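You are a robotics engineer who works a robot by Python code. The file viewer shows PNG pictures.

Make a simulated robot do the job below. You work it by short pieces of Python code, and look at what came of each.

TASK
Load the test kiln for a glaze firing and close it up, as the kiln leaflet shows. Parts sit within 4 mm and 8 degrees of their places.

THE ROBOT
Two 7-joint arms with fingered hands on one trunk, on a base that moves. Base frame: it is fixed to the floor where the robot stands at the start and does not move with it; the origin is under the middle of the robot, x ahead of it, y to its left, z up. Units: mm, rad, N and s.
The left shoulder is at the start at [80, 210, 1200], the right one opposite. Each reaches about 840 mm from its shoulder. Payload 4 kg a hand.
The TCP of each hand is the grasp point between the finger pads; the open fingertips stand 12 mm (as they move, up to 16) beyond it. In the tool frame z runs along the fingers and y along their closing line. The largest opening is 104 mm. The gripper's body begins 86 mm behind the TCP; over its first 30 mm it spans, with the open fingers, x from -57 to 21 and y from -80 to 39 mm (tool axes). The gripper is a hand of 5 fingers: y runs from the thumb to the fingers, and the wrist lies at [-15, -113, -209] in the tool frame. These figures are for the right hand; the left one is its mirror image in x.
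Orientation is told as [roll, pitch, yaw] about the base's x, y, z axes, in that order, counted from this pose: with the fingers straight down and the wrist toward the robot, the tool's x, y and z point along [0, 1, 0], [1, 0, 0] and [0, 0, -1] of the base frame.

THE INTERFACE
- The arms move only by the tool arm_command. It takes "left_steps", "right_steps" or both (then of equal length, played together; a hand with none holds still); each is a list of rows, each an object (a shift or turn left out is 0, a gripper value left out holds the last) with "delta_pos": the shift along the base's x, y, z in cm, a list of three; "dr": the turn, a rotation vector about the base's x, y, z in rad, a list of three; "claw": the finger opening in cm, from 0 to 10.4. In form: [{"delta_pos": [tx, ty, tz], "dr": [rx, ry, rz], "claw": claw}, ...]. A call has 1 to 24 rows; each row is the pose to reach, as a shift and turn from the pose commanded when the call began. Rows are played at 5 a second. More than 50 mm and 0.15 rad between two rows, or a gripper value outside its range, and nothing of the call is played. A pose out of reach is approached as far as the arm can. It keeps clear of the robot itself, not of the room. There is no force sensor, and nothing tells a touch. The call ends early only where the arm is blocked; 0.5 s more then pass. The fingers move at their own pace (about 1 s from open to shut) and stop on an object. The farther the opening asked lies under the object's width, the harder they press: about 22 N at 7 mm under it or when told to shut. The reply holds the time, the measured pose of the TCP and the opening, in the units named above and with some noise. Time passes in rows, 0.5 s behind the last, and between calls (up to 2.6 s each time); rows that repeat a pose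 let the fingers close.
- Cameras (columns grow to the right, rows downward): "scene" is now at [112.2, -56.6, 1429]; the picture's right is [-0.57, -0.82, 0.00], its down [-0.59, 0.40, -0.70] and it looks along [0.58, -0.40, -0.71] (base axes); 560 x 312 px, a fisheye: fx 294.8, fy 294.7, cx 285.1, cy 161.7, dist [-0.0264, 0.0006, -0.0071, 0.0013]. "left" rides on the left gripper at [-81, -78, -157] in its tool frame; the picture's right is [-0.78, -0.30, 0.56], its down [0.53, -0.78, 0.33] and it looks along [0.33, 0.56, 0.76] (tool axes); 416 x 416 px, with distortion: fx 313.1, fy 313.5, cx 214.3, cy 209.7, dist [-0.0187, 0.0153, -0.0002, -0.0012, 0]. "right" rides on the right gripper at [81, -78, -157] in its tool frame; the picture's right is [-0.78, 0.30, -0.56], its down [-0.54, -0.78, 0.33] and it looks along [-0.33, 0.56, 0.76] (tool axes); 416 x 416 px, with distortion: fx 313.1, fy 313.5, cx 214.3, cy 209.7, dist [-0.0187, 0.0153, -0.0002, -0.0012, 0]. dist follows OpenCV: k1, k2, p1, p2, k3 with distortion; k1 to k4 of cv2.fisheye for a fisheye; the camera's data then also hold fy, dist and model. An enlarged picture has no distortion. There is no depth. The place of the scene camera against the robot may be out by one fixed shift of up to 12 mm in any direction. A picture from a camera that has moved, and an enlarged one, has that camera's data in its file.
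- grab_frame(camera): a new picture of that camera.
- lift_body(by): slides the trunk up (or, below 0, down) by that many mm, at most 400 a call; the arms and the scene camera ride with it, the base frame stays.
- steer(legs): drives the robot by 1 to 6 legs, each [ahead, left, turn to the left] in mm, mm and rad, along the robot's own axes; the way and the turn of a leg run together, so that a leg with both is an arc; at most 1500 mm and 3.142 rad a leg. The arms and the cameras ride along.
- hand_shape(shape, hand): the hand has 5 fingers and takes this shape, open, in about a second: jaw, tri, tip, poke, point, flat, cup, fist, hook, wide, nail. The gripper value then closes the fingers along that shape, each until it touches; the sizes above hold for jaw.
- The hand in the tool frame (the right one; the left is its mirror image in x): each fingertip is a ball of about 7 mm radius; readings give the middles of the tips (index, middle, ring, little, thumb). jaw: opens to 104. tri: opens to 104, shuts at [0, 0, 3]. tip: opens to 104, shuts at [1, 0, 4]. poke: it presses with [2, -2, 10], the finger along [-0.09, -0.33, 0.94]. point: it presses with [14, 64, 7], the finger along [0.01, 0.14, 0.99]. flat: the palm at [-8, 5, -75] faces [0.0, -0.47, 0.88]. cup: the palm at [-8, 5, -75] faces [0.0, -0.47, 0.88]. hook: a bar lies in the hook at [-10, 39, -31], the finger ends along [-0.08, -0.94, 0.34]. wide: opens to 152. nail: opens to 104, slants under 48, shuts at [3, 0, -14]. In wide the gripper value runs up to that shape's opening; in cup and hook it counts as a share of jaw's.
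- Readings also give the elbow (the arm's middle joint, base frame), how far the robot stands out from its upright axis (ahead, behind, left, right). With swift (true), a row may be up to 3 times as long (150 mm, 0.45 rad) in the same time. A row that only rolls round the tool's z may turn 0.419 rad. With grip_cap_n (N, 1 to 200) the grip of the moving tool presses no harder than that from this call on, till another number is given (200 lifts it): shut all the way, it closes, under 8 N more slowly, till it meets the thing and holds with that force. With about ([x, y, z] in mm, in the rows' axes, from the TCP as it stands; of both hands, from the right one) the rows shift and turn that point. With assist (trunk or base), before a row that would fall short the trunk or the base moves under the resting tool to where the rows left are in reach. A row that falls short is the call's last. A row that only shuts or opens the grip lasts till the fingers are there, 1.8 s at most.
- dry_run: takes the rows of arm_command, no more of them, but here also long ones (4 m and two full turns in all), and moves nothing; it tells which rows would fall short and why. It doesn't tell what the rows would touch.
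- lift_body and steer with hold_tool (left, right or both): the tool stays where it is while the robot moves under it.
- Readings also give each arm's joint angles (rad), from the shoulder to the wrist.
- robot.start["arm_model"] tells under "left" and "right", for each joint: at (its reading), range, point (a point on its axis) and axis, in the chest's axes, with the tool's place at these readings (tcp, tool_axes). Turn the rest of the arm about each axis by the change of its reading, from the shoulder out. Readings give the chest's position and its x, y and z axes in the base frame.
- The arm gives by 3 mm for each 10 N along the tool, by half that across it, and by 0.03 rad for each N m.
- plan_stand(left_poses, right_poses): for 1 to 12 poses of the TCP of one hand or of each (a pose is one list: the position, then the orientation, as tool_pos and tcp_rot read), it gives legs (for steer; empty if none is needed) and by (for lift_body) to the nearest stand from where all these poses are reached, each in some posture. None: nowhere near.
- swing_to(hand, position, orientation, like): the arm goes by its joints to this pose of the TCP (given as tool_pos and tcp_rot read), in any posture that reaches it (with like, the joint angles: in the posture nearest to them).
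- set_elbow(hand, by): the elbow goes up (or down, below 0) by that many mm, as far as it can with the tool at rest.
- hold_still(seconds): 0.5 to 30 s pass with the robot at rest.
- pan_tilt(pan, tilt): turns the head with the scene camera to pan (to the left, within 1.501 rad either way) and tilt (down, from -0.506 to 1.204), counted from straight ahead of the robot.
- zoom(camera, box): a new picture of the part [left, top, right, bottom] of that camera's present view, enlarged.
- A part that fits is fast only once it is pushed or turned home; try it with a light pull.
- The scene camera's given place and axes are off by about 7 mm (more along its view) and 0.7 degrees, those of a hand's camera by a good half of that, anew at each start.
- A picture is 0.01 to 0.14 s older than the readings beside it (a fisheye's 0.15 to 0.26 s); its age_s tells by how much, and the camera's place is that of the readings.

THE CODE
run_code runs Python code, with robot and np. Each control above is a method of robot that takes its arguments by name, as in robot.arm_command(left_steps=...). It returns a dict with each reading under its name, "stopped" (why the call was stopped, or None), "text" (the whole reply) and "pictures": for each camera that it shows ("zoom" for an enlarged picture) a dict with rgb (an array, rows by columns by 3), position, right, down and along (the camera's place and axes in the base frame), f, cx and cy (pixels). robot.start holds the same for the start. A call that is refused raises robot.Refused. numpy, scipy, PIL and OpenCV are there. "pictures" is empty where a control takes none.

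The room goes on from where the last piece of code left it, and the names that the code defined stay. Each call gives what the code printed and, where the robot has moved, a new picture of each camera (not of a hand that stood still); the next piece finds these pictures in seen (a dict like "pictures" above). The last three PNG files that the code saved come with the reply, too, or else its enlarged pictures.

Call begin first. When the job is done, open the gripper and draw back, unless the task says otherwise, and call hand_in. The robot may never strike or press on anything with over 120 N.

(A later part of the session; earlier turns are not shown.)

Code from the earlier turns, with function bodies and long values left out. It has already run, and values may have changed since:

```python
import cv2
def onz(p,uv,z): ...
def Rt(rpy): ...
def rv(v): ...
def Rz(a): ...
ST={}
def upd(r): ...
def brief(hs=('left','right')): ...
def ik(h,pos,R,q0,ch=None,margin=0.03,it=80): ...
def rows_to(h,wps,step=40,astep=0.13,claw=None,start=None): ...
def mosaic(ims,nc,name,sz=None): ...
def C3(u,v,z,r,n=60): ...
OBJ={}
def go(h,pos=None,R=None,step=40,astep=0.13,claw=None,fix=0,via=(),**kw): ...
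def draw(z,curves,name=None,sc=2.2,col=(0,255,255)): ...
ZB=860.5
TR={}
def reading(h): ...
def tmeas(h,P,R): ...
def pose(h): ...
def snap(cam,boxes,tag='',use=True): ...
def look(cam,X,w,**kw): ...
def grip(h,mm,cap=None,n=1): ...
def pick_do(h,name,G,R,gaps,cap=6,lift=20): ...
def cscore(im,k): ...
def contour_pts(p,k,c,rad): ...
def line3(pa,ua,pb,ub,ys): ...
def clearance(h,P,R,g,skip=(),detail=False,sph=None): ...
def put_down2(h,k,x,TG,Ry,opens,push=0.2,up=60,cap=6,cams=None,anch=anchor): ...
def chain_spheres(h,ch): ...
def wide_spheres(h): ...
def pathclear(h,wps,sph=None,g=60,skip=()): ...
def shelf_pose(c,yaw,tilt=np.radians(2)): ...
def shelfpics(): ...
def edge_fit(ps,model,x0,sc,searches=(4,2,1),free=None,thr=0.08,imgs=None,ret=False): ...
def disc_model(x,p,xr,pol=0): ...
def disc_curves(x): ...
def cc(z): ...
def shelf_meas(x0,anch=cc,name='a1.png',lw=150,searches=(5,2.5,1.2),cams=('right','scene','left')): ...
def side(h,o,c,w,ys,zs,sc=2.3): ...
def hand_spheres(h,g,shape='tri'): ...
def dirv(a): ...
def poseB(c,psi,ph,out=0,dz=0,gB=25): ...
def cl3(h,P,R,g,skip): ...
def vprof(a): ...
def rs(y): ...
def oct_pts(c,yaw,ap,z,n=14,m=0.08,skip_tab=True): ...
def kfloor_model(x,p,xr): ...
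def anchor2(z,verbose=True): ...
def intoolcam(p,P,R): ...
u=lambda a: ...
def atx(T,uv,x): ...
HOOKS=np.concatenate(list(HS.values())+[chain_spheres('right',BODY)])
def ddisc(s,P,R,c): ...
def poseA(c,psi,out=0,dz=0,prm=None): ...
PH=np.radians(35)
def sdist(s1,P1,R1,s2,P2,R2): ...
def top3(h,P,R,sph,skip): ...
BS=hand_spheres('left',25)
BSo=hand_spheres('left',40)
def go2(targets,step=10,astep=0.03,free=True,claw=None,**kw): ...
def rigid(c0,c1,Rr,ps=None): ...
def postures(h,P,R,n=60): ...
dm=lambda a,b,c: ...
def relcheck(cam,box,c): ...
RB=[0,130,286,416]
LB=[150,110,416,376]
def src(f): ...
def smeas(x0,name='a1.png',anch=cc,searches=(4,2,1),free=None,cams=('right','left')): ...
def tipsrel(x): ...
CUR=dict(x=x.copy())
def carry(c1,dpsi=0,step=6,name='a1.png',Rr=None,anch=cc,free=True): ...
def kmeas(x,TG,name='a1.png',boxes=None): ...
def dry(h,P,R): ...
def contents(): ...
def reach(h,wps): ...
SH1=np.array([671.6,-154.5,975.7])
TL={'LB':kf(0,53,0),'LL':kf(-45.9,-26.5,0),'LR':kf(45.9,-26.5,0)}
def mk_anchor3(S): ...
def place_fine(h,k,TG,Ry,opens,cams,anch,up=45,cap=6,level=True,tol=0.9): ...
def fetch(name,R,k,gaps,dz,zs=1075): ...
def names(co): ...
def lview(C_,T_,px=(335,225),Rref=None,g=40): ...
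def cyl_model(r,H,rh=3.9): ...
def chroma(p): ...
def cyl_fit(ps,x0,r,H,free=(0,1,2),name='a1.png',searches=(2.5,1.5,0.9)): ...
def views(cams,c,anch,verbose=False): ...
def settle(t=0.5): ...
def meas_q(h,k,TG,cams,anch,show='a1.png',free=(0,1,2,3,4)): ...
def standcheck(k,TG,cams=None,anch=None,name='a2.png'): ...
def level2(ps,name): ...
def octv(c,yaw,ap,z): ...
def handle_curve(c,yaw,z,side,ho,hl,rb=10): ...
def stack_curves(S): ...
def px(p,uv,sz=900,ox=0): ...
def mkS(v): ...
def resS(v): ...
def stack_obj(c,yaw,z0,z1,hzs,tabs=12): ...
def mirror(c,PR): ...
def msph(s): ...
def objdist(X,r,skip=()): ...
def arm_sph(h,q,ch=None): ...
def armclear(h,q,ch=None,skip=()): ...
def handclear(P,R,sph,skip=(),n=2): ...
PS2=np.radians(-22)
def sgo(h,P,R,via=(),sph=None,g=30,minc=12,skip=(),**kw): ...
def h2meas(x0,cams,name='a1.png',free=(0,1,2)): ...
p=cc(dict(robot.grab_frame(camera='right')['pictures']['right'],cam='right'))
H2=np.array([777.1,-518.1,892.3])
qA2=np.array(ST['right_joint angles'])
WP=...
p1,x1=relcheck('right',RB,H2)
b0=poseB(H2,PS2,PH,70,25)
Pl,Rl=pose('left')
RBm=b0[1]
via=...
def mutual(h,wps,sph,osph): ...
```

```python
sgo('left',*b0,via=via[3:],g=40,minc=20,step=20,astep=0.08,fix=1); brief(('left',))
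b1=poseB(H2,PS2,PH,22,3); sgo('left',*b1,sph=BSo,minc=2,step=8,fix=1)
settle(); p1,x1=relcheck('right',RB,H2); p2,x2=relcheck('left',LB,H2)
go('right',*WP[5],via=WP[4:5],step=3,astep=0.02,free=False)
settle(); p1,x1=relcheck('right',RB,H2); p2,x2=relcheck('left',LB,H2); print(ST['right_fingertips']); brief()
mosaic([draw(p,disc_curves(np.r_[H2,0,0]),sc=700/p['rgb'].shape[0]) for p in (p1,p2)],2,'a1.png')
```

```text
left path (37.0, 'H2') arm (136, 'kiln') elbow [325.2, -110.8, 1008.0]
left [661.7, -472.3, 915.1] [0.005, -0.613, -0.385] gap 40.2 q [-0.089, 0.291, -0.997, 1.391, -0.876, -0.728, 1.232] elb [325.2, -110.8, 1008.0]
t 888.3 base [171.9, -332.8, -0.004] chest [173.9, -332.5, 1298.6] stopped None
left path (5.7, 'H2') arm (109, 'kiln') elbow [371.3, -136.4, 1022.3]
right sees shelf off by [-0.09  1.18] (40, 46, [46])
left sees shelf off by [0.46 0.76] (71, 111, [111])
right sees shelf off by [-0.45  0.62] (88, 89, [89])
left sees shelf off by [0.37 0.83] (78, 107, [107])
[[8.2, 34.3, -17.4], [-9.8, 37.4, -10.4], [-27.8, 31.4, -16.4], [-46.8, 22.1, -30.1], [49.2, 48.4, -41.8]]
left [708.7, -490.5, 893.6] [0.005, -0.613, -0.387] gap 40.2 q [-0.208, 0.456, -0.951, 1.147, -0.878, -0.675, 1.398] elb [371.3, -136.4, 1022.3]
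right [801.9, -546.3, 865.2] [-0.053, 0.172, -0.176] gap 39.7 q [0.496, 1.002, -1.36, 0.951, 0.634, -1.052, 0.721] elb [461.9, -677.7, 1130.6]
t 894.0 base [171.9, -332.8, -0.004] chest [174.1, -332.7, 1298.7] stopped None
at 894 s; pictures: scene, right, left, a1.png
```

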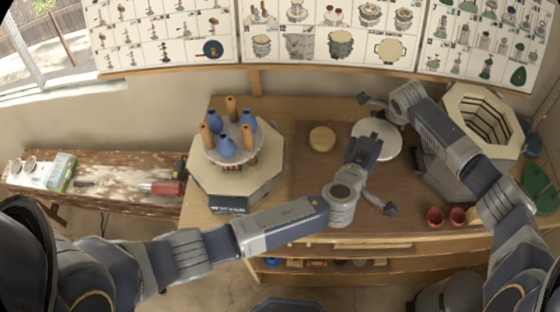

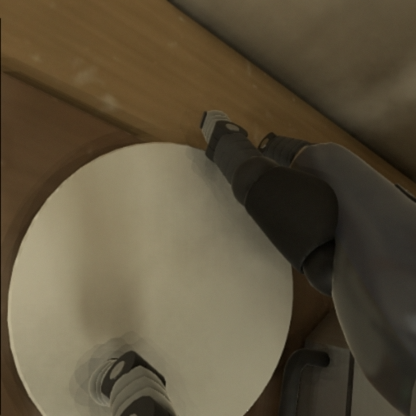

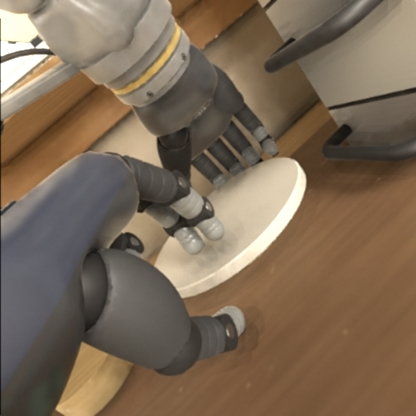

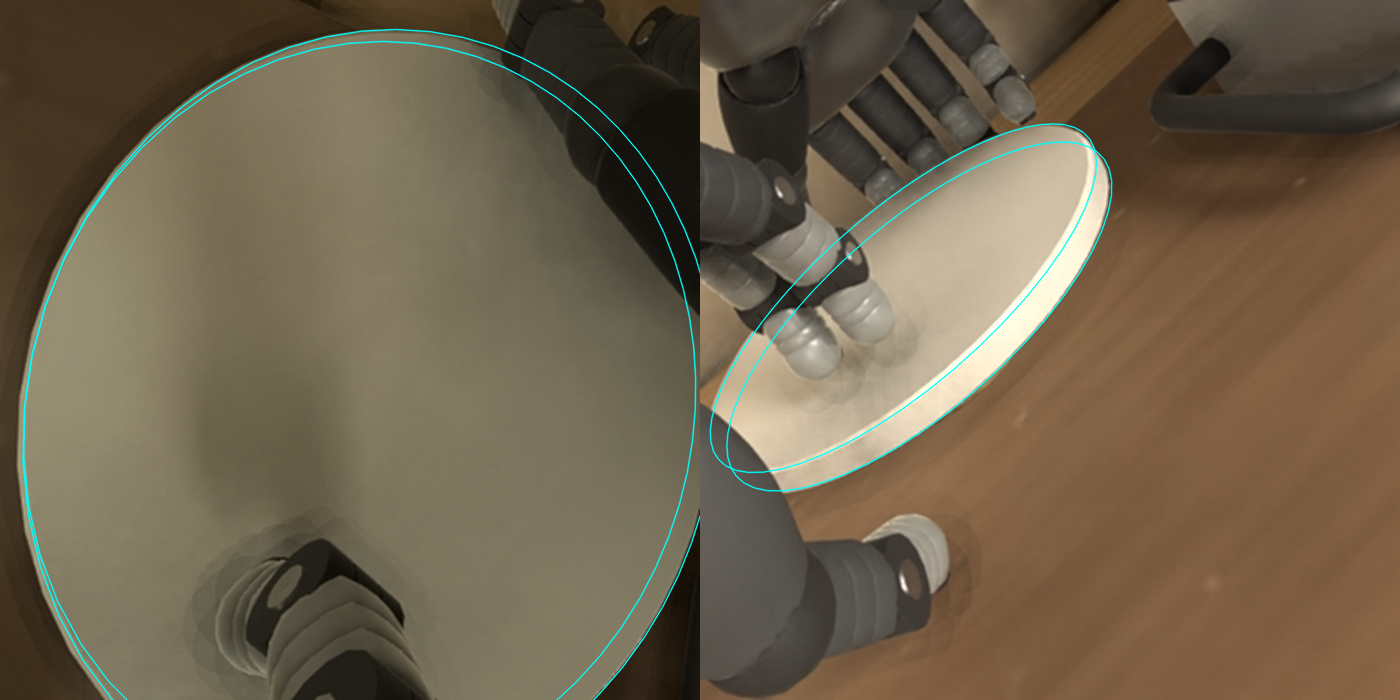

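```python
c=H2+[0,0.6,0]
go('left',*poseB(c,PS2,PH,11,0),step=4,free=False); go('left',*poseB(c,PS2,PH,0,0),step=3,free=False)
settle(); p1,x1=relcheck('right',RB,H2); p2,x2=relcheck('left',LB,H2)
go('right',*poseA(H2,PS2,0,0),step=3,free=False)
for g in (32,27,24): grip('left',g,cap=4); print(g,ST['left_finger_gap'])
settle(); x=smeas(np.r_[H2+[2,-1,0],0,0]); tipsrel(x); print(ST['left_fingertips']); print(ST['right_fingertips'])
```

```text
right sees shelf off by [-0.49  0.7 ] (85, 88, [88])
left sees shelf off by [ 1.81 -0.07] (60, 81, [81])
32 32.5
27 27.9
24 28.1
shelf [ 776.8  -517.5   893.02] tilt [0.24 0.07] (152, 167, [83, 84])
  in left [ 0.01 44.74 28.19] [-0.24 32.95]
  in right [ 22.63 -32.29 -22.42] [-3.19 -9.81]
  tips left [(35.2, 5.7), (34.6, 5.3), (68.6, -16.9)]
  tips right [(65.4, -17.0), (74.6, -21.9), (80.2, -14.0)]
[[-8.9, 20.1, 4.0], [8.9, 20.5, 4.6], [25.1, -4.6, -62.7], [37.5, -6.5, -68.6], [0.3, -21.1, 2.6]]
[[8.4, 33.4, -15.8], [-9.8, 37.4, -10.4], [-27.8, 31.4, -16.4], [-46.8, 22.1, -30.1], [49.2, 48.4, -41.8]]
at 901 s; pictures: scene, left, a1.png
```

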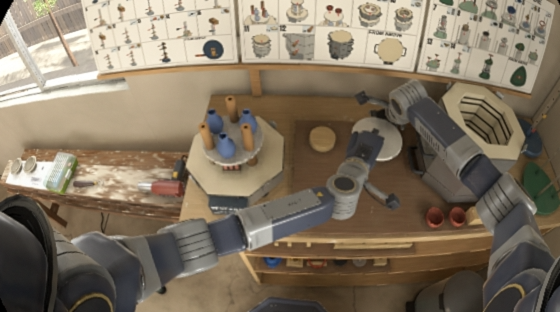

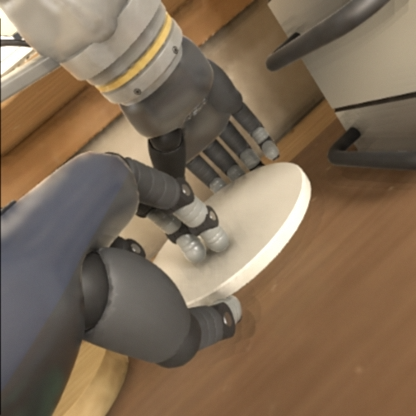

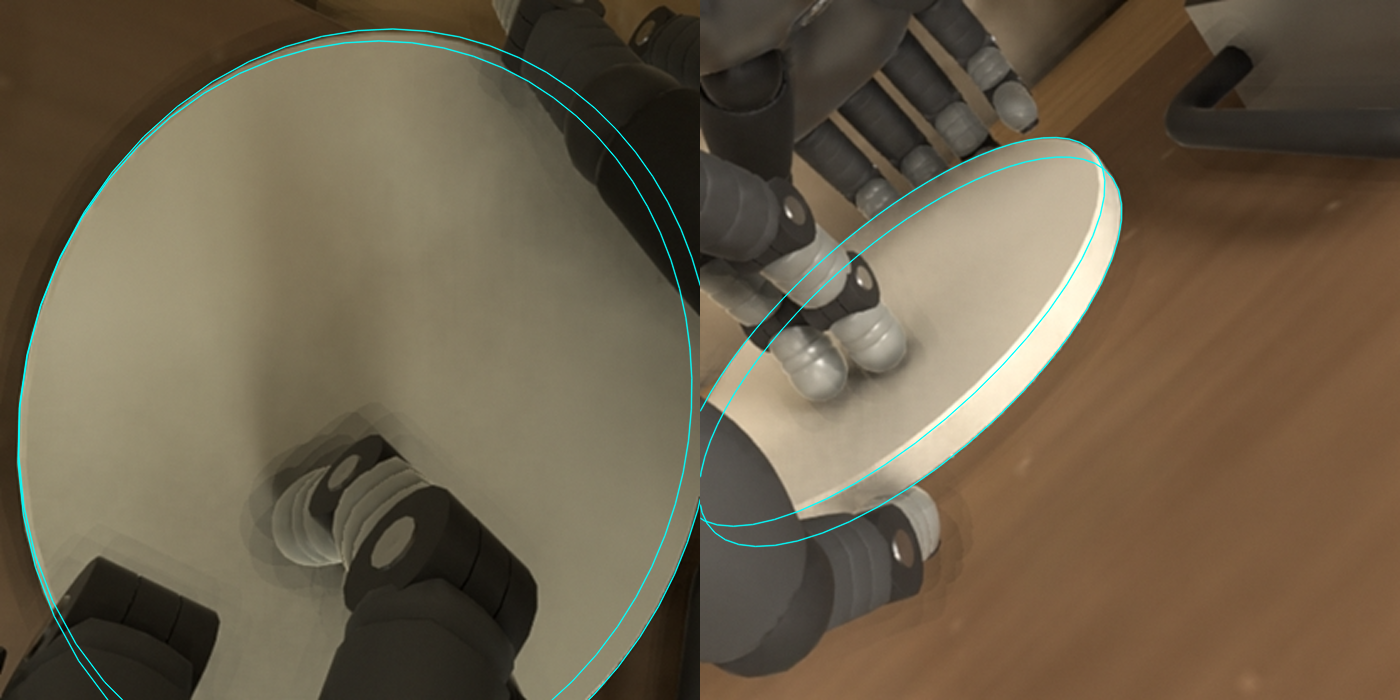

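```python
P,R=pose('right'); go('right',P-dirv(PS2)*3+[0,0,0.5],R,step=1.5,free=False)
settle(); x=smeas(x); tipsrel(x)
c0=x[:3].copy(); go2([rigid(c0,c0+[0,0,4],np.eye(3))],step=2,free=False)
grip('left',20.5,cap=5)
go2([rigid(c0,c0+[0,0,4],np.eye(3))],step=2,free=False)
settle(); x=smeas(x+[0,0,7.5,0,0]); tipsrel(x); print(ST['left_fingertips'],ST['left_finger_gap']); print(ST['right_fingertips']); brief()
```

```text
shelf [ 776.82 -517.42  892.98] tilt [0.23 0.08] (154, 166, [84, 82])
  in left [ 0.09 44.71 28.21] [-0.23 32.96]
  in right [ 21.98 -29.32 -22.33] [-3.19 -9.77]
  tips left [(35.2, 5.7), (34.8, 7.0), (68.6, -16.9)]
  tips right [(62.8, -15.6), (71.8, -21.3), (77.6, -13.4)]
shelf [ 778.65 -517.97  899.97] tilt [-0.54 -0.26] (156, 162, [83, 79])
  in left [ 0.22 45.89 29.97] [ 0.35 32.47]
  in right [ 21.77 -27.22 -21.76] [ -2.47 -10.26]
  tips left [(38.4, 6.9), (38.4, 7.4), (70.4, -15.5)]
  tips right [(60.1, -15.3), (69.6, -21.4), (75.7, -13.6)]
[[-8.0, 18.9, 3.0], [9.3, 19.3, 2.8], [24.5, -4.9, -64.3], [36.6, -6.4, -68.5], [-0.6, -20.9, 2.8]] 28.6
[[8.3, 33.1, -16.6], [-9.8, 37.4, -10.4], [-27.8, 31.4, -16.4], [-46.8, 22.1, -30.1], [49.2, 48.4, -41.8]]
left [728.9, -497.2, 898.8] [-0.006, -0.613, -0.382] gap 28.6 q [-0.243, 0.52, -0.929, 1.077, -0.841, -0.654, 1.414] elb [388.5, -141.2, 1030.5]
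right [796.7, -545.2, 873.9] [-0.053, 0.176, -0.179] gap 39.7 q [0.511, 1.005, -1.354, 0.993, 0.632, -1.089, 0.728] elb [460.3, -682.1, 1132.9]
t 904.8 base [171.9, -332.8, -0.004] chest [174.6, -332.9, 1298.6] stopped None
at 905 s; pictures: scene, right, left, a1.png
```

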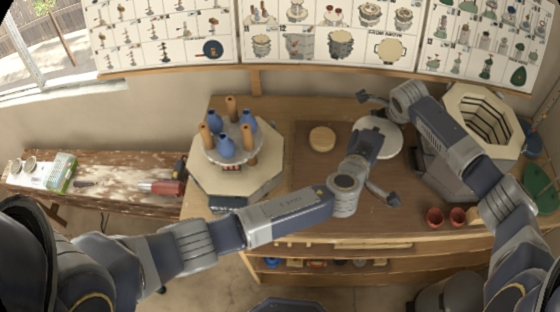

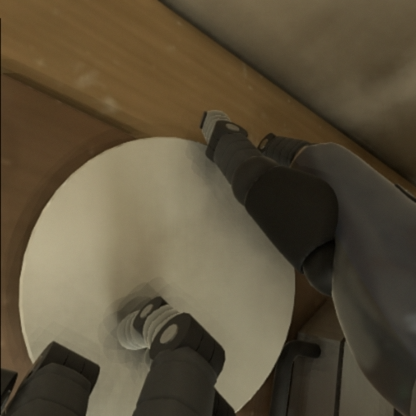

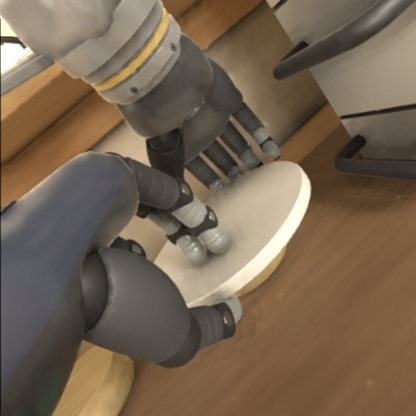

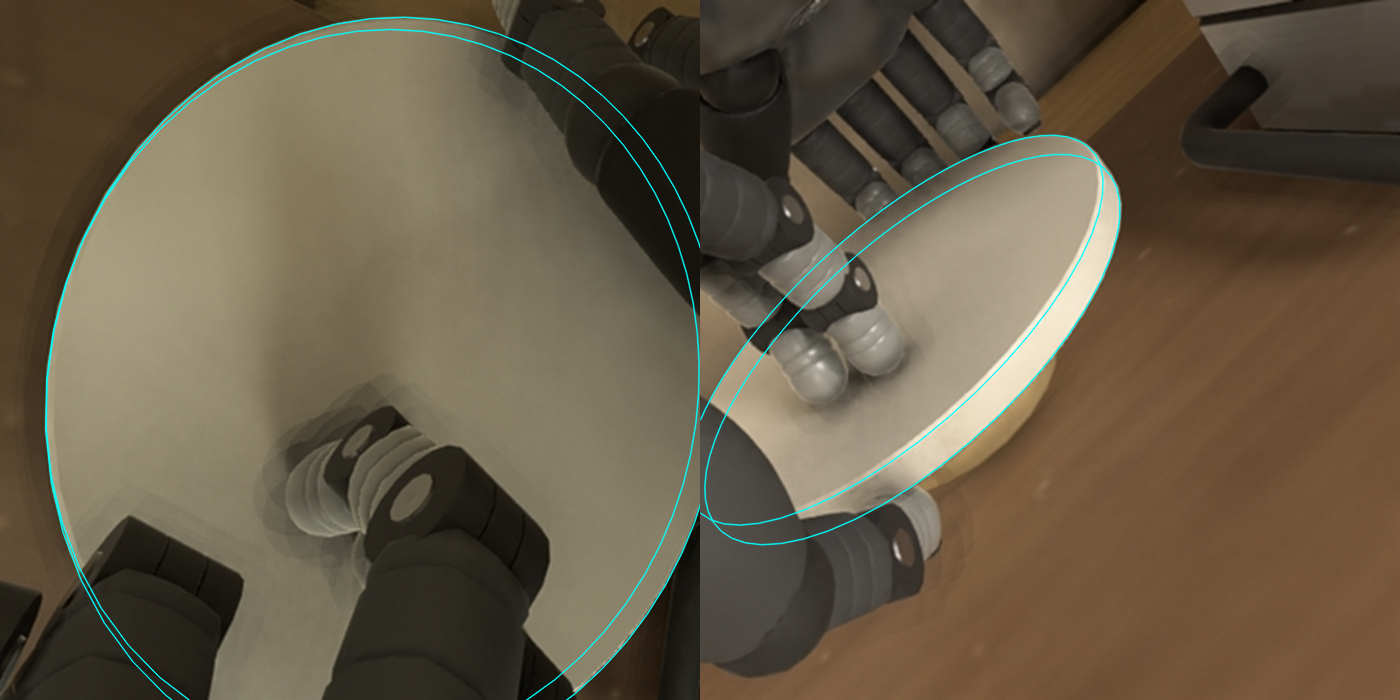

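```python
CK2=np.array([671.5,-153.6,1056.4]); CUR['x']=x.copy(); OBJ['stand2']=[(H2[0],H2[1],37,ZB,885)]; OBJ.pop('H2')
disc_s=np.array([np.r_[dirv(a)[:2]*r_,-4,4] for r_,n_ in((68,60),(50,30),(25,12)) for a in np.linspace(0,2*np.pi,n_,endpoint=False)])
def simcarry(wps,ch0,sphs):
    qs={h:np.array(ST[h+'_joint angles']) for h in sphs}; cur=x[:3].copy(); a_=0; dz_=0
    for w,ang,dz in wps:
        worst={}
        for t in np.linspace(0,1,8)[1:]:
            c_=cur+(np.array(w)-cur)*t; tg=rigid(x[:3],c_,Rz(np.radians(a_+(ang-a_)*t))); ch=(ch0+[0,0,dz_+(dz-dz_)*t],np.eye(3))
            for h in sphs:
                qs[h],e=ik(h,*tg[h],qs[h],ch); worst[h]=min(worst.get(h,(1e9,'')),handclear(*tg[h],sphs[h],(),1)[0]); worst[h+'A']=min(worst.get(h+'A',(1e9,'')),armclear(h,qs[h],ch))
            worst['disc']=min(worst.get('disc',(1e9,'')),handclear(c_,np.eye(3),disc_s,(),1)[0])
        print(w,worst,'j4',qs['left'][3].round(2),qs['right'][3].round(2),'j6',qs['left'][5].round(2),qs['right'][5].round(2)); cur=np.array(w,float); a_=ang; dz_=dz
simcarry([((775,-510,928),0,0),((745,-470,965),0,0),((690,-369,1005),0,0),((690,-369,1091),0,86),(CK2+[0,0,35],4,86),(CK2,4,86)],np.array([173,-332,1298.]),dict(left=BS,right=HOOKS))
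for dp in(-2,0,2,4,6,8):
    tg=rigid(x[:3],CK2,Rz(np.radians(dp))); print(dp,handclear(*tg['left'],BS,(),2),handclear(*tg['right'],HOOKS,(),3))
```

```text
(775, -510, 928) {'left': (18, 'stand2'), 'leftA': (107, 'kiln'), 'right': (18, 'stand2'), 'rightA': (34, 'rings'), 'disc': (11, 'stand2')} j4 1.18 1.05 j6 -0.7 -1.16
(745, -470, 965) {'left': (47, 'stand2'), 'leftA': (116, 'kiln'), 'right': (27, 'stand2'), 'rightA': (55, 'rings'), 'disc': (38, 'rings')} j4 1.49 1.26 j6 -0.75 -1.33
(690, -369, 1005) {'left': (79, 'LR'), 'leftA': (139, 'kiln'), 'right': (31, 'leaflet'), 'rightA': (90, 'rings'), 'disc': (75, 'H1')} j4 1.95 1.44 j6 -0.63 -1.57
(690, -369, 1091) {'left': (82, 'LR'), 'leftA': (160, 'LR'), 'right': (40, 'leaflet'), 'rightA': (100, 'rings'), 'disc': (64, 'leaflet')} j4 1.95 1.44 j6 -0.63 -1.57
[ 671.5 -153.6 1091.4] {'left': (30, 'LR'), 'leftA': (190, 'vF'), 'right': (24, 'LB'), 'rightA': (148, 'rings'), 'disc': (36, 'LB')} j4 2.11 0.88 j6 -0.87 -1.5
[ 671.5 -153.6 1056.4] {'left': (12, 'LL'), 'leftA': (194, 'LL'), 'right': (6, 'LB'), 'rightA': (162, 'LR'), 'disc': (1, 'LB')} j4 2.01 0.83 j6 -0.79 -1.43
-2 [(10, 'LL'), (17, 'vF')] [(11, 'LB'), (12, 'vR'), (47, 'leaflet')]
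0 [(11, 'LL'), (17, 'vF')] [(9, 'LB'), (13, 'vR'), (45, 'leaflet')]
2 [(11, 'LL'), (15, 'vF')] [(7, 'LB'), (14, 'vR'), (43, 'leaflet')]
4 [(12, 'LL'), (14, 'vF')] [(6, 'LB'), (15, 'vR'), (41, 'leaflet')]
6 [(13, 'LL'), (13, 'vF')] [(4, 'LB'), (16, 'vR'), (40, 'leaflet')]
8 [(12, 'vF'), (13, 'LL')] [(2, 'LB'), (17, 'vR'), (39, 'leaflet')]
at 905 s; pictures: none, as the robot has not moved
```

```python
def carry(c1,dpsi=0,step=5,name='a1.png',Rr=None,anch=cc,free=True):
    x=CUR['x']; Rr=Rz(dpsi) if Rr is None else Rr; c1=np.array(c1,float); tg=rigid(x[:3],c1,Rr)
    for h in tg: assert reach(h,[tg[h]]),h
    go2([tg],step=step,astep=0.015,free=free); settle()
    t=Rr@rv([x[3],x[4],0])@[0,0,1.]
    x=smeas(np.r_[c1,-t[1],t[0]],name=name,anch=anch); CUR['x']=x; tipsrel(x)
    print('  elbows',ST['left_elbow'],ST['right_elbow'],[armclear(h,np.array(ST[h+'_joint angles'])) for h in tg]); return x
x=carry((775,-510,928),step=4)
x=carry((745,-470,965),step=5,name='a1.png')
x=carry((717,-420,985),step=5,name='a2.png'); brief()
```

```text
shelf [ 774.96 -510.46  928.03] tilt [-0.7   0.26] (145, 155, [82, 73])
  in left [ 0.05 45.94 29.88] [ 0.61 32.86]
  in right [ 21.4  -27.3  -21.91] [-2.25 -9.82]
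  tips left [(38.4, 6.4), (37.4, 8.0), (70.3, -16.2)]
  tips right [(59.6, -16.0), (69.6, -21.2), (75.6, -13.5)]
  elbows [383.1, -130.6, 1030.3] [464.1, -689.0, 1145.1] [(115, 'kiln'), (52, 'rings')]
shelf [ 745.34 -468.97  964.67] tilt [-2.3  -0.07] (121, 143, [84, 59])
  in left [ 0.72 45.54 30.11] [ 1.94 32.19]
  in right [ 22.86 -27.42 -21.62] [ -0.75 -10.43]
  tips left [(37.4, 5.9), (36.3, 8.2), (70.3, -14.8)]
  tips right [(60.8, -14.9), (69.9, -22.4), (76.3, -15.2)]
  elbows [339.8, -105.4, 1012.3] [467.8, -692.0, 1148.9] [(134, 'kiln'), (84, 'rings')]
shelf [ 717.12 -420.24  985.52] tilt [-1.82  0.11] (145, 154, [84, 70])
  in left [-0.16 45.85 30.18] [ 1.43 32.39]
  in right [ 22.5  -27.31 -22.19] [ -1.22 -10.2 ]
  tips left [(38.5, 6.8), (36.9, 7.9), (70.5, -15.2)]
  tips right [(60.6, -15.0), (69.8, -22.4), (76.0, -15.1)]
  elbows [274.0, -101.8, 1000.6] [475.3, -674.0, 1150.4] [(146, 'LR'), (98, 'rings')]
left [666.6, -398.3, 985.2] [-0.008, -0.61, -0.379] gap 28.1 q [0.258, 0.127, -1.023, 1.752, -0.518, -0.686, 0.651] elb [274.0, -101.8, 1000.6]
right [735.2, -446.5, 959.8] [-0.054, 0.175, -0.178] gap 39.7 q [0.447, 1.063, -1.353, 1.388, 0.6, -1.459, 1.014] elb [475.3, -674.0, 1150.4]
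t 914.4 base [171.9, -332.8, -0.004] chest [173.5, -333.6, 1298.9] stopped None
at 914 s; pictures: scene, right, left, a1.png, a2.png
```

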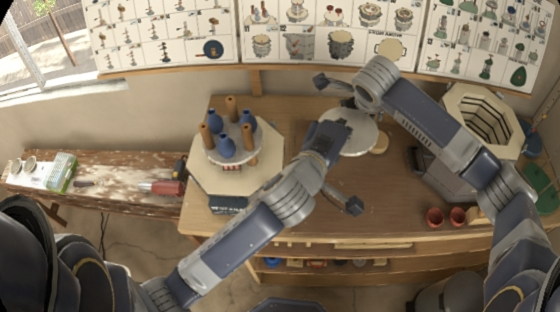

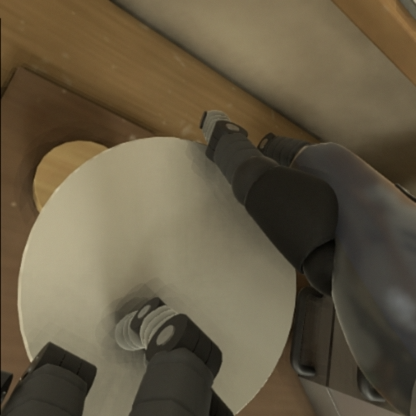

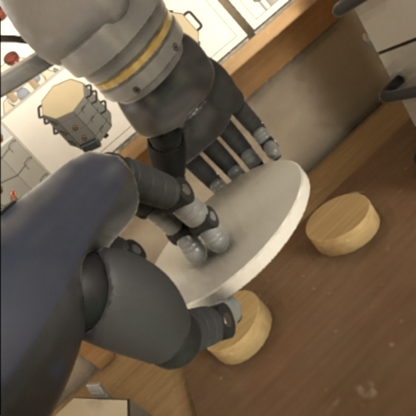

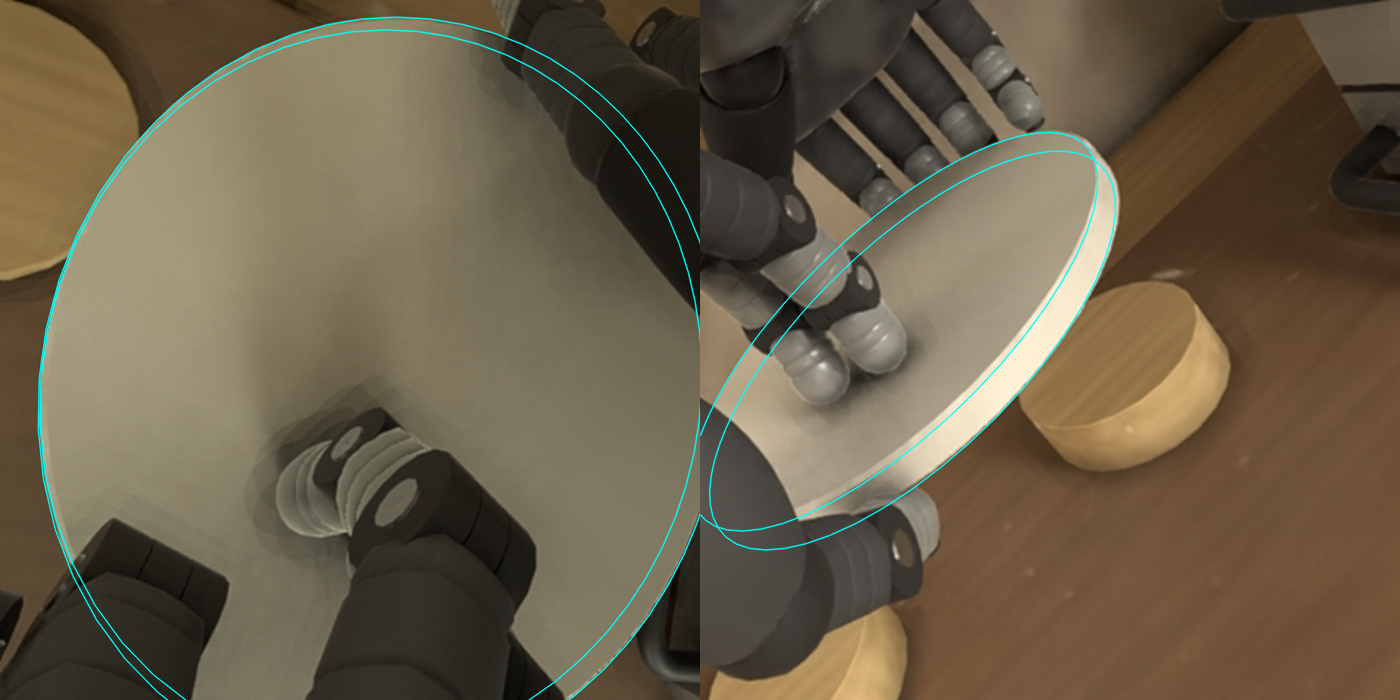

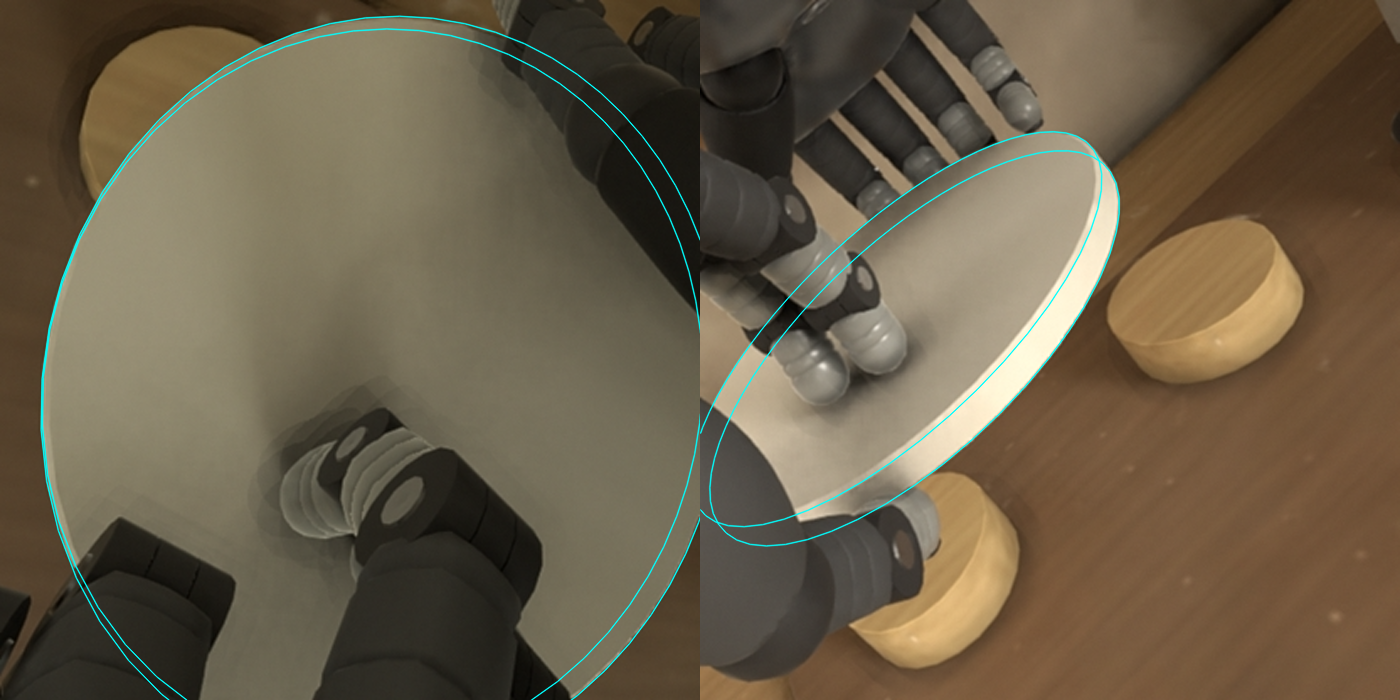

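```python
x=carry((690,-372,1005),step=5)
def lift(by):
    z0=ST['chest position'][2]; r=upd(robot.lift_body(by=by)); assert not r['stopped'],r['stopped']
    for h in TR:
        t=TR[h]; t['P']=t['P']+[0,0,by]; t['v']+=0.5; t['cam']=False; P,R=reading(h); print(h,'after lift off',P-t['P']); tmeas(h,P,R)
for by in (20,66):
    lift(by); settle(); x=smeas(CUR['x']+[0,0,by,0,0],name='a2.png'); CUR['x']=x; tipsrel(x)
brief()
```

```text
shelf [ 690.4  -372.16 1005.18] tilt [-1.85  0.05] (126, 149, [78, 71])
  in left [-0.37 46.22 30.3 ] [ 1.37 32.29]
  in right [ 22.45 -26.99 -22.64] [ -1.23 -10.27]
  tips left [(38.6, 5.9), (37.2, 7.9), (71.4, -15.5)]
  tips right [(60.2, -15.5), (69.4, -22.9), (75.7, -15.5)]
  elbows [197.2, -127.8, 1000.3] [489.3, -649.8, 1151.6] [(157, 'LR'), (94, 'rings')]
left after lift off [ 0.29  0.47 -1.43]
right after lift off [-0.89  0.28 -1.2 ]
shelf [ 690.14 -372.29 1024.66] tilt [-1.74  0.05] (125, 145, [81, 64])
  in left [-0.92 46.25 30.05] [ 1.21 32.28]
  in right [ 22.41 -27.26 -22.27] [ -1.33 -10.24]
  tips left [(38.5, 7.1), (37.3, 7.7), (71.3, -15.7)]
  tips right [(60.6, -15.5), (69.7, -22.5), (75.9, -15.1)]
left after lift off [-0.25 -2.18 -0.54]
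right after lift off [-0.17  0.3  -1.01]
shelf [ 690.14 -372.59 1090.35] tilt [-1.68  0.04] (139, 162, [81, 81])
  in left [-0.51 46.02 29.89] [ 1.14 32.27]
  in right [ 22.1  -27.08 -22.12] [ -1.38 -10.26]
  tips left [(38.3, 7.1), (36.9, 7.6), (71.0, -15.7)]
  tips right [(59.2, -15.3), (69.4, -22.3), (75.6, -14.9)]
left [638.7, -353.1, 1088.7] [-0.01, -0.609, -0.38] gap 28.1 q [0.415, -0.129, -0.937, 1.96, -0.271, -0.632, 0.169] elb [197.8, -126.6, 1086.0]
right [708.0, -399.2, 1064.8] [-0.054, 0.175, -0.176] gap 39.7 q [0.346, 1.093, -1.351, 1.459, 0.609, -1.573, 1.145] elb [490.5, -651.3, 1240.4]
t 921.3 base [171.9, -332.8, -0.004] chest [173.1, -332.7, 1382.0] stopped None
at 921 s; pictures: scene, right, left, a1.png, a2.png
```

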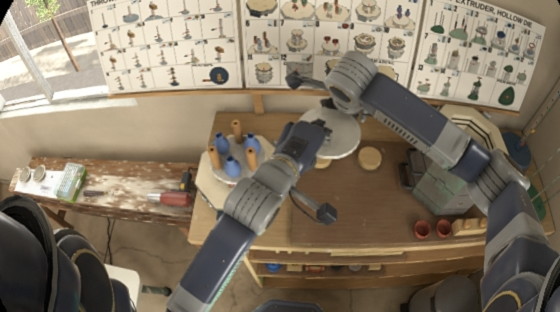

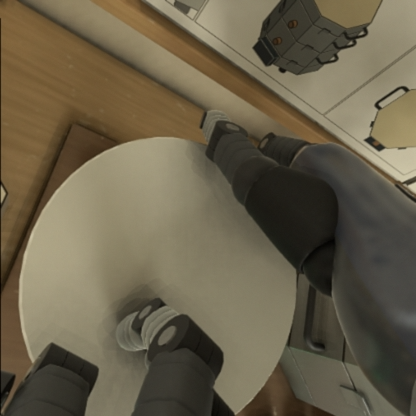

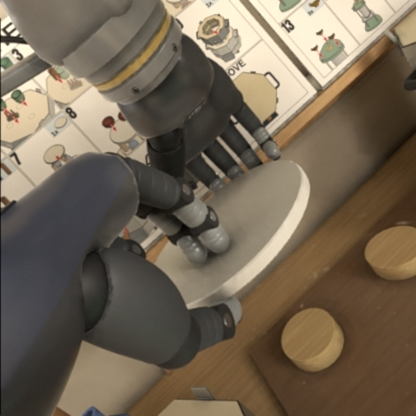

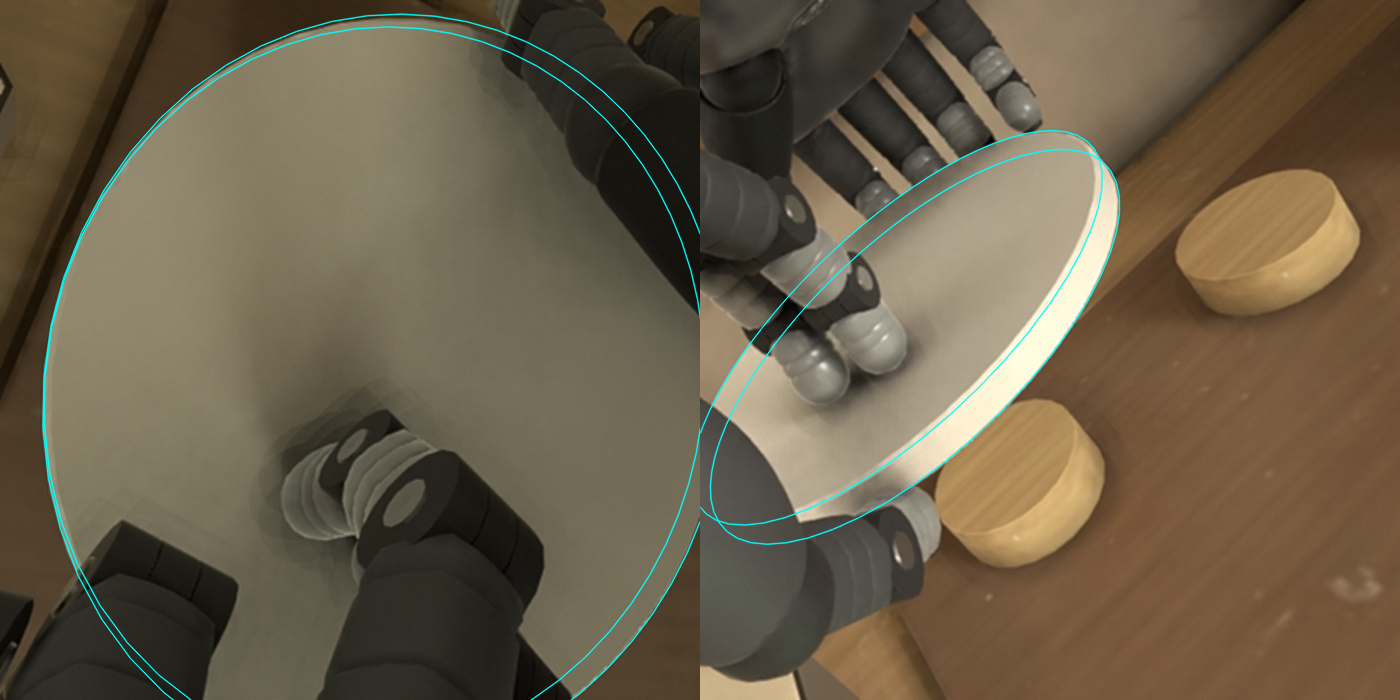

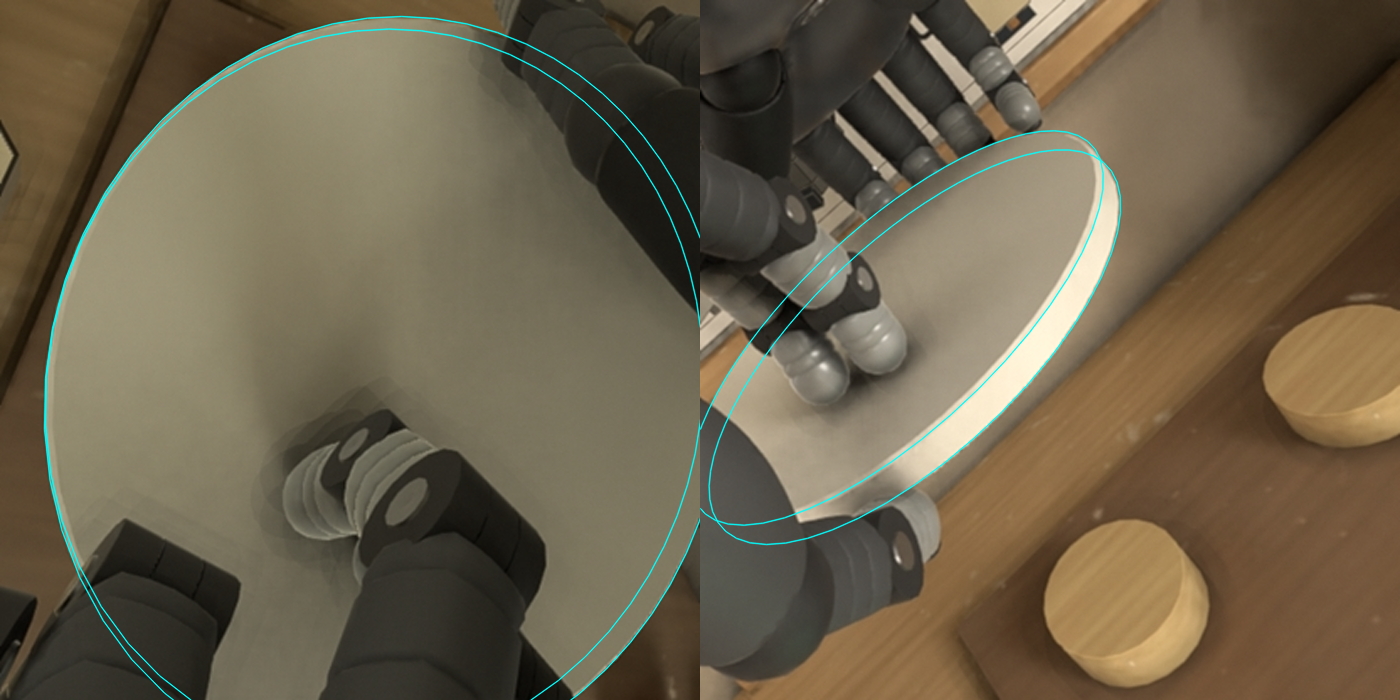

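```python
A=np.array([690,-372,1091.]); B=CK2+[0,-1,35]
x=carry(A+(B-A)/3,Rr=rv([0.022,0,0]),step=5)
x=carry(A+(B-A)*2/3,step=5)
x=carry(B,step=5,name='a2.png'); brief()
def kmeas(x,TG,name='a1.png'):
    pl=anchor2(snap('left',[[130,130,416,416]])[0]); pr=anchor2(snap('right',[[0,40,376,416]])[0]); psn=anchor2(look('scene',TG-[0,0,70],120))
    for nm,ps in (('l',[pl]),('r',[pr]),('s',[psn]),('all',[pl,pr,psn])):
        xx,info=edge_fit(ps,dm,x,[1,1,1,.014,.014],(3,1.5,1),free=None if nm=='all' else (0,1)); print(nm,xx[:3]-TG,np.degrees(xx[3:]),info)
    cur=disc_curves(xx)+disc_curves(np.r_[SH1,0,0])+[C3(*TL[k][:2],TL[k][2]-z,11) for z in(0,72) for k in TL]
    mosaic([draw(p,cur,sc=650/p['rgb'].shape[0]) for p in (pl,pr,psn)],3,name); return xx
xa=kmeas(x,CK2)
```

```text
shelf [ 685.01 -299.1  1091.48] tilt [-0.91 -0.15] (133, 158, [85, 73])
  in left [-0.13 46.31 29.82] [ 1.56 31.99]
  in right [ 22.17 -26.14 -21.97] [ -0.77 -10.52]
  tips left [(38.6, 7.0), (38.4, 7.6), (71.6, -15.9)]
  tips right [(58.3, -15.4), (68.4, -22.6), (74.9, -15.4)]
  elbows [162.5, -143.0, 1099.5] [511.3, -594.5, 1246.4] [(191, 'vF'), (155, 'rings')]
shelf [ 677.31 -227.4  1090.97] tilt [-0.02  0.09] (132, 150, [85, 65])
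  in left [-0.21 46.56 30.03] [ 0.85 32.46]
  in right [ 21.57 -26.43 -22.17] [ -1.52 -10.15]
  tips left [(38.9, 6.8), (38.3, 8.1), (71.1, -15.5)]
  tips right [(59.4, -15.3), (68.6, -22.1), (74.8, -14.6)]
  elbows [150.9, -152.9, 1104.3] [525.3, -533.0, 1256.5] [(200, 'vF'), (188, 'rings')]
shelf [ 671.66 -154.28 1091.8 ] tilt [ 0.38 -0.43] (121, 149, [76, 73])
  in left [ 0.63 47.06 30.49] [ 0.34 32.17]
  in right [ 21.29 -25.89 -21.88] [ -1.98 -10.65]
  tips left [(39.7, 7.2), (38.7, 8.3), (71.9, -15.0)]
  tips right [(59.0, -16.5), (68.0, -22.0), (74.3, -14.3)]
  elbows [167.3, -162.1, 1093.7] [517.9, -463.8, 1275.6] [(215, 'LL'), (198, 'LR')]
left [618.4, -133.8, 1090.7] [0.019, -0.603, -0.392] gap 27.7 q [0.421, -0.241, 0.007, 2.098, 0.951, -0.997, -0.981] elb [167.3, -162.1, 1093.7]
right [688.8, -178.3, 1066.4] [-0.027, 0.182, -0.167] gap 39.9 q [-0.356, 1.229, -1.244, 0.908, 0.642, -1.527, 1.358] elb [517.9, -463.8, 1275.6]
t 933.8 base [171.9, -332.8, -0.004] chest [173.1, -331.3, 1382.1] stopped None
left anchor2 [0.14 0.69] (12, 13)
right anchor2 [1.23 0.46] (3, 4)
scene anchor2 [0.58 0.05] (46, 64)
l [ 0.52  0.45 35.4 ] [ 0.38 -0.43] (72, 75, [75])
r [-0.67 -0.81 35.4 ] [ 0.38 -0.43] (73, 92, [92])
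s [-0.13  0.32 35.4 ] [ 0.38 -0.43] (73, 77, [77])
all [ 0.28 -0.55 35.49] [ 0.54 -0.43] (157, 212, [59, 81, 72])
at 934 s; pictures: scene, right, left, a2.png, a1.png
```

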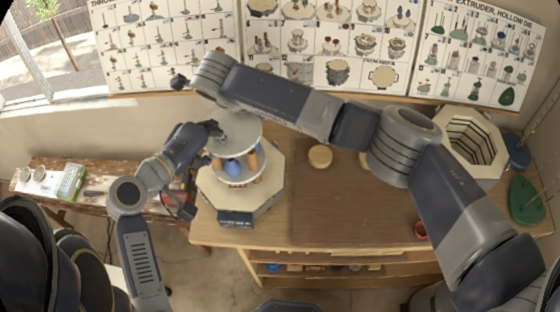

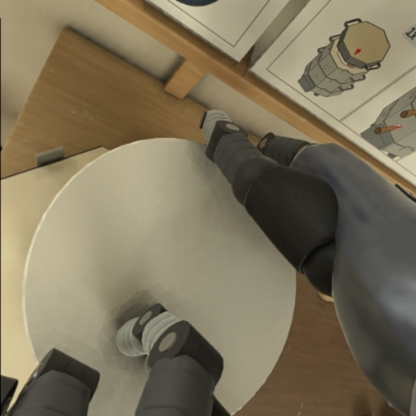

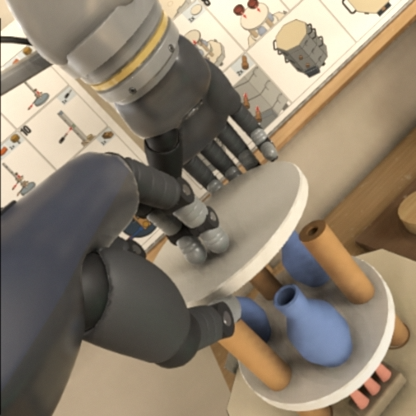

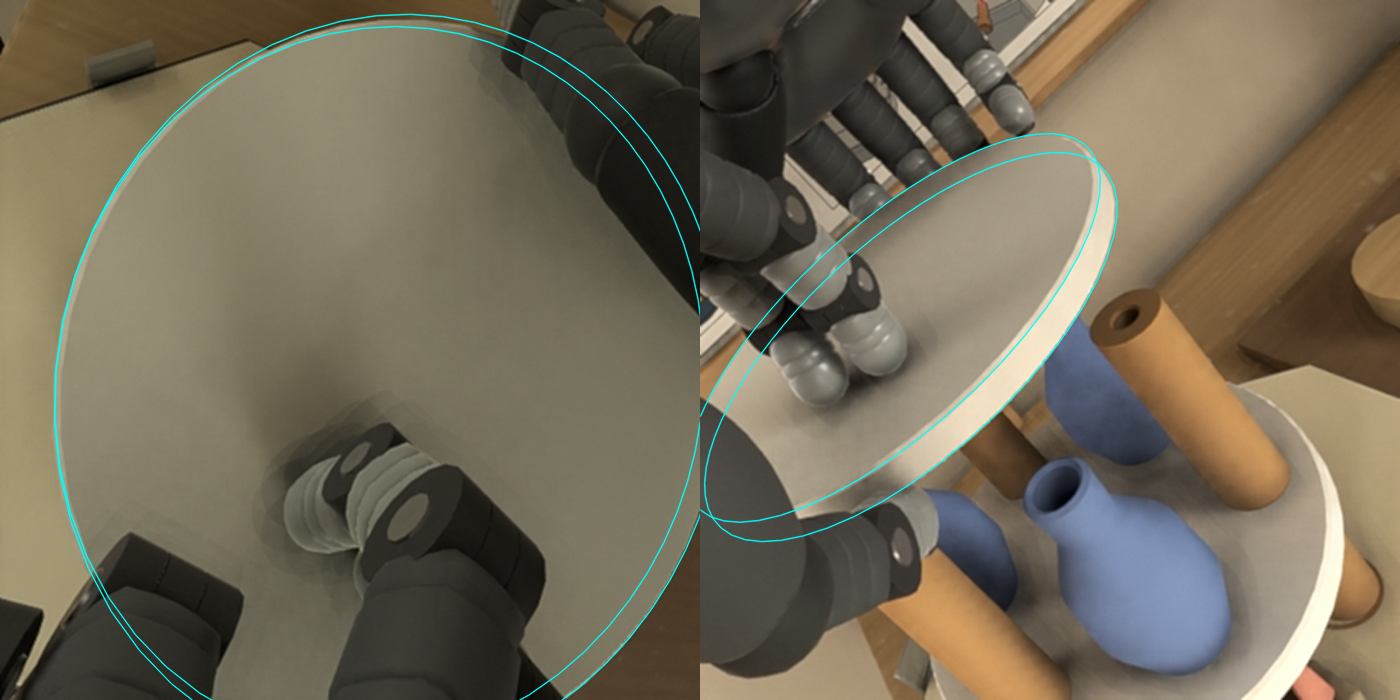

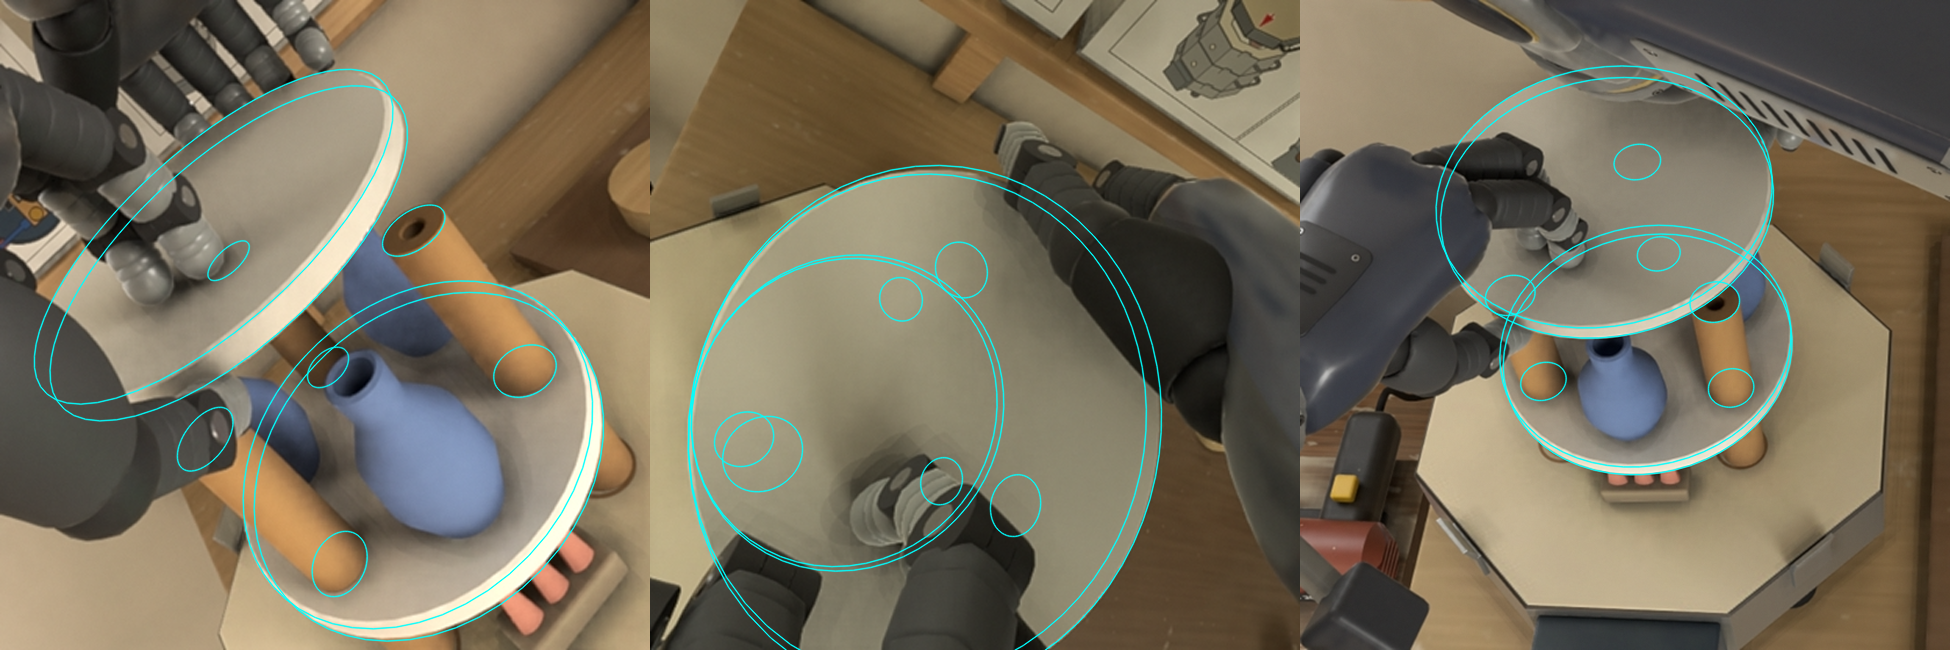

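```python
tg=rigid(np.r_[CK2[:2]+[0.1,0.2],CK2[2]+35.4],CK2+[0,0.5,6],rv([-0.005,0.005,0]))
for h,s_ in(('left',BS),('right',HOOKS)): print(h,handclear(tg[h][0]-[0,0,8],tg[h][1],s_,(),3))
go2([tg],step=3,astep=0.012); settle()
x=smeas(np.r_[CK2+[0,0,6],0,0],name='a2.png'); tipsrel(x); xa=kmeas(x,CK2); brief()
```

```text
left [(9, 'LL'), (15, 'vF'), (38, 'LR')]
right [(8, 'LB'), (10, 'vR'), (45, 'vL')]
shelf [ 671.6  -153.44 1062.58] tilt [-0.84 -0.56] (136, 152, [83, 69])
  in left [ 0.51 46.85 30.  ] [ 1.04 31.54]
  in right [ 22.17 -26.24 -21.81] [ -1.03 -11.26]
  tips left [(39.2, 7.3), (38.1, 8.6), (71.6, -14.3)]
  tips right [(59.8, -15.8), (68.3, -23.1), (74.8, -15.7)]
left anchor2 [-0.31  0.66] (15, 17)
right anchor2 [1.65 0.66] (9, 9)
scene anchor2 [0.51 0.1 ] (40, 55)
l [-0.04  0.59  6.18] [-0.84 -0.56] (62, 68, [68])
r [0.19 0.24 6.18] [-0.84 -0.56] (74, 93, [93])
s [ 1.02 -0.72  6.18] [-0.84 -0.56] (70, 75, [75])
all [0.51 0.31 5.72] [-0.89 -0.47] (170, 228, [66, 93, 69])
left [621.4, -132.4, 1061.1] [0.01, -0.596, -0.391] gap 26.5 q [0.414, -0.262, 0.009, 2.014, 1.007, -0.939, -1.079] elb [157.4, -161.3, 1097.8]
right [689.8, -180.7, 1036.1] [-0.029, 0.186, -0.17] gap 39.9 q [-0.365, 1.182, -1.251, 0.866, 0.616, -1.47, 1.361] elb [512.1, -462.3, 1261.3]
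t 936.8 base [171.9, -332.8, -0.004] chest [173.1, -331.4, 1382.1] stopped None
at 937 s; pictures: scene, right, left, a2.png, a1.png
```

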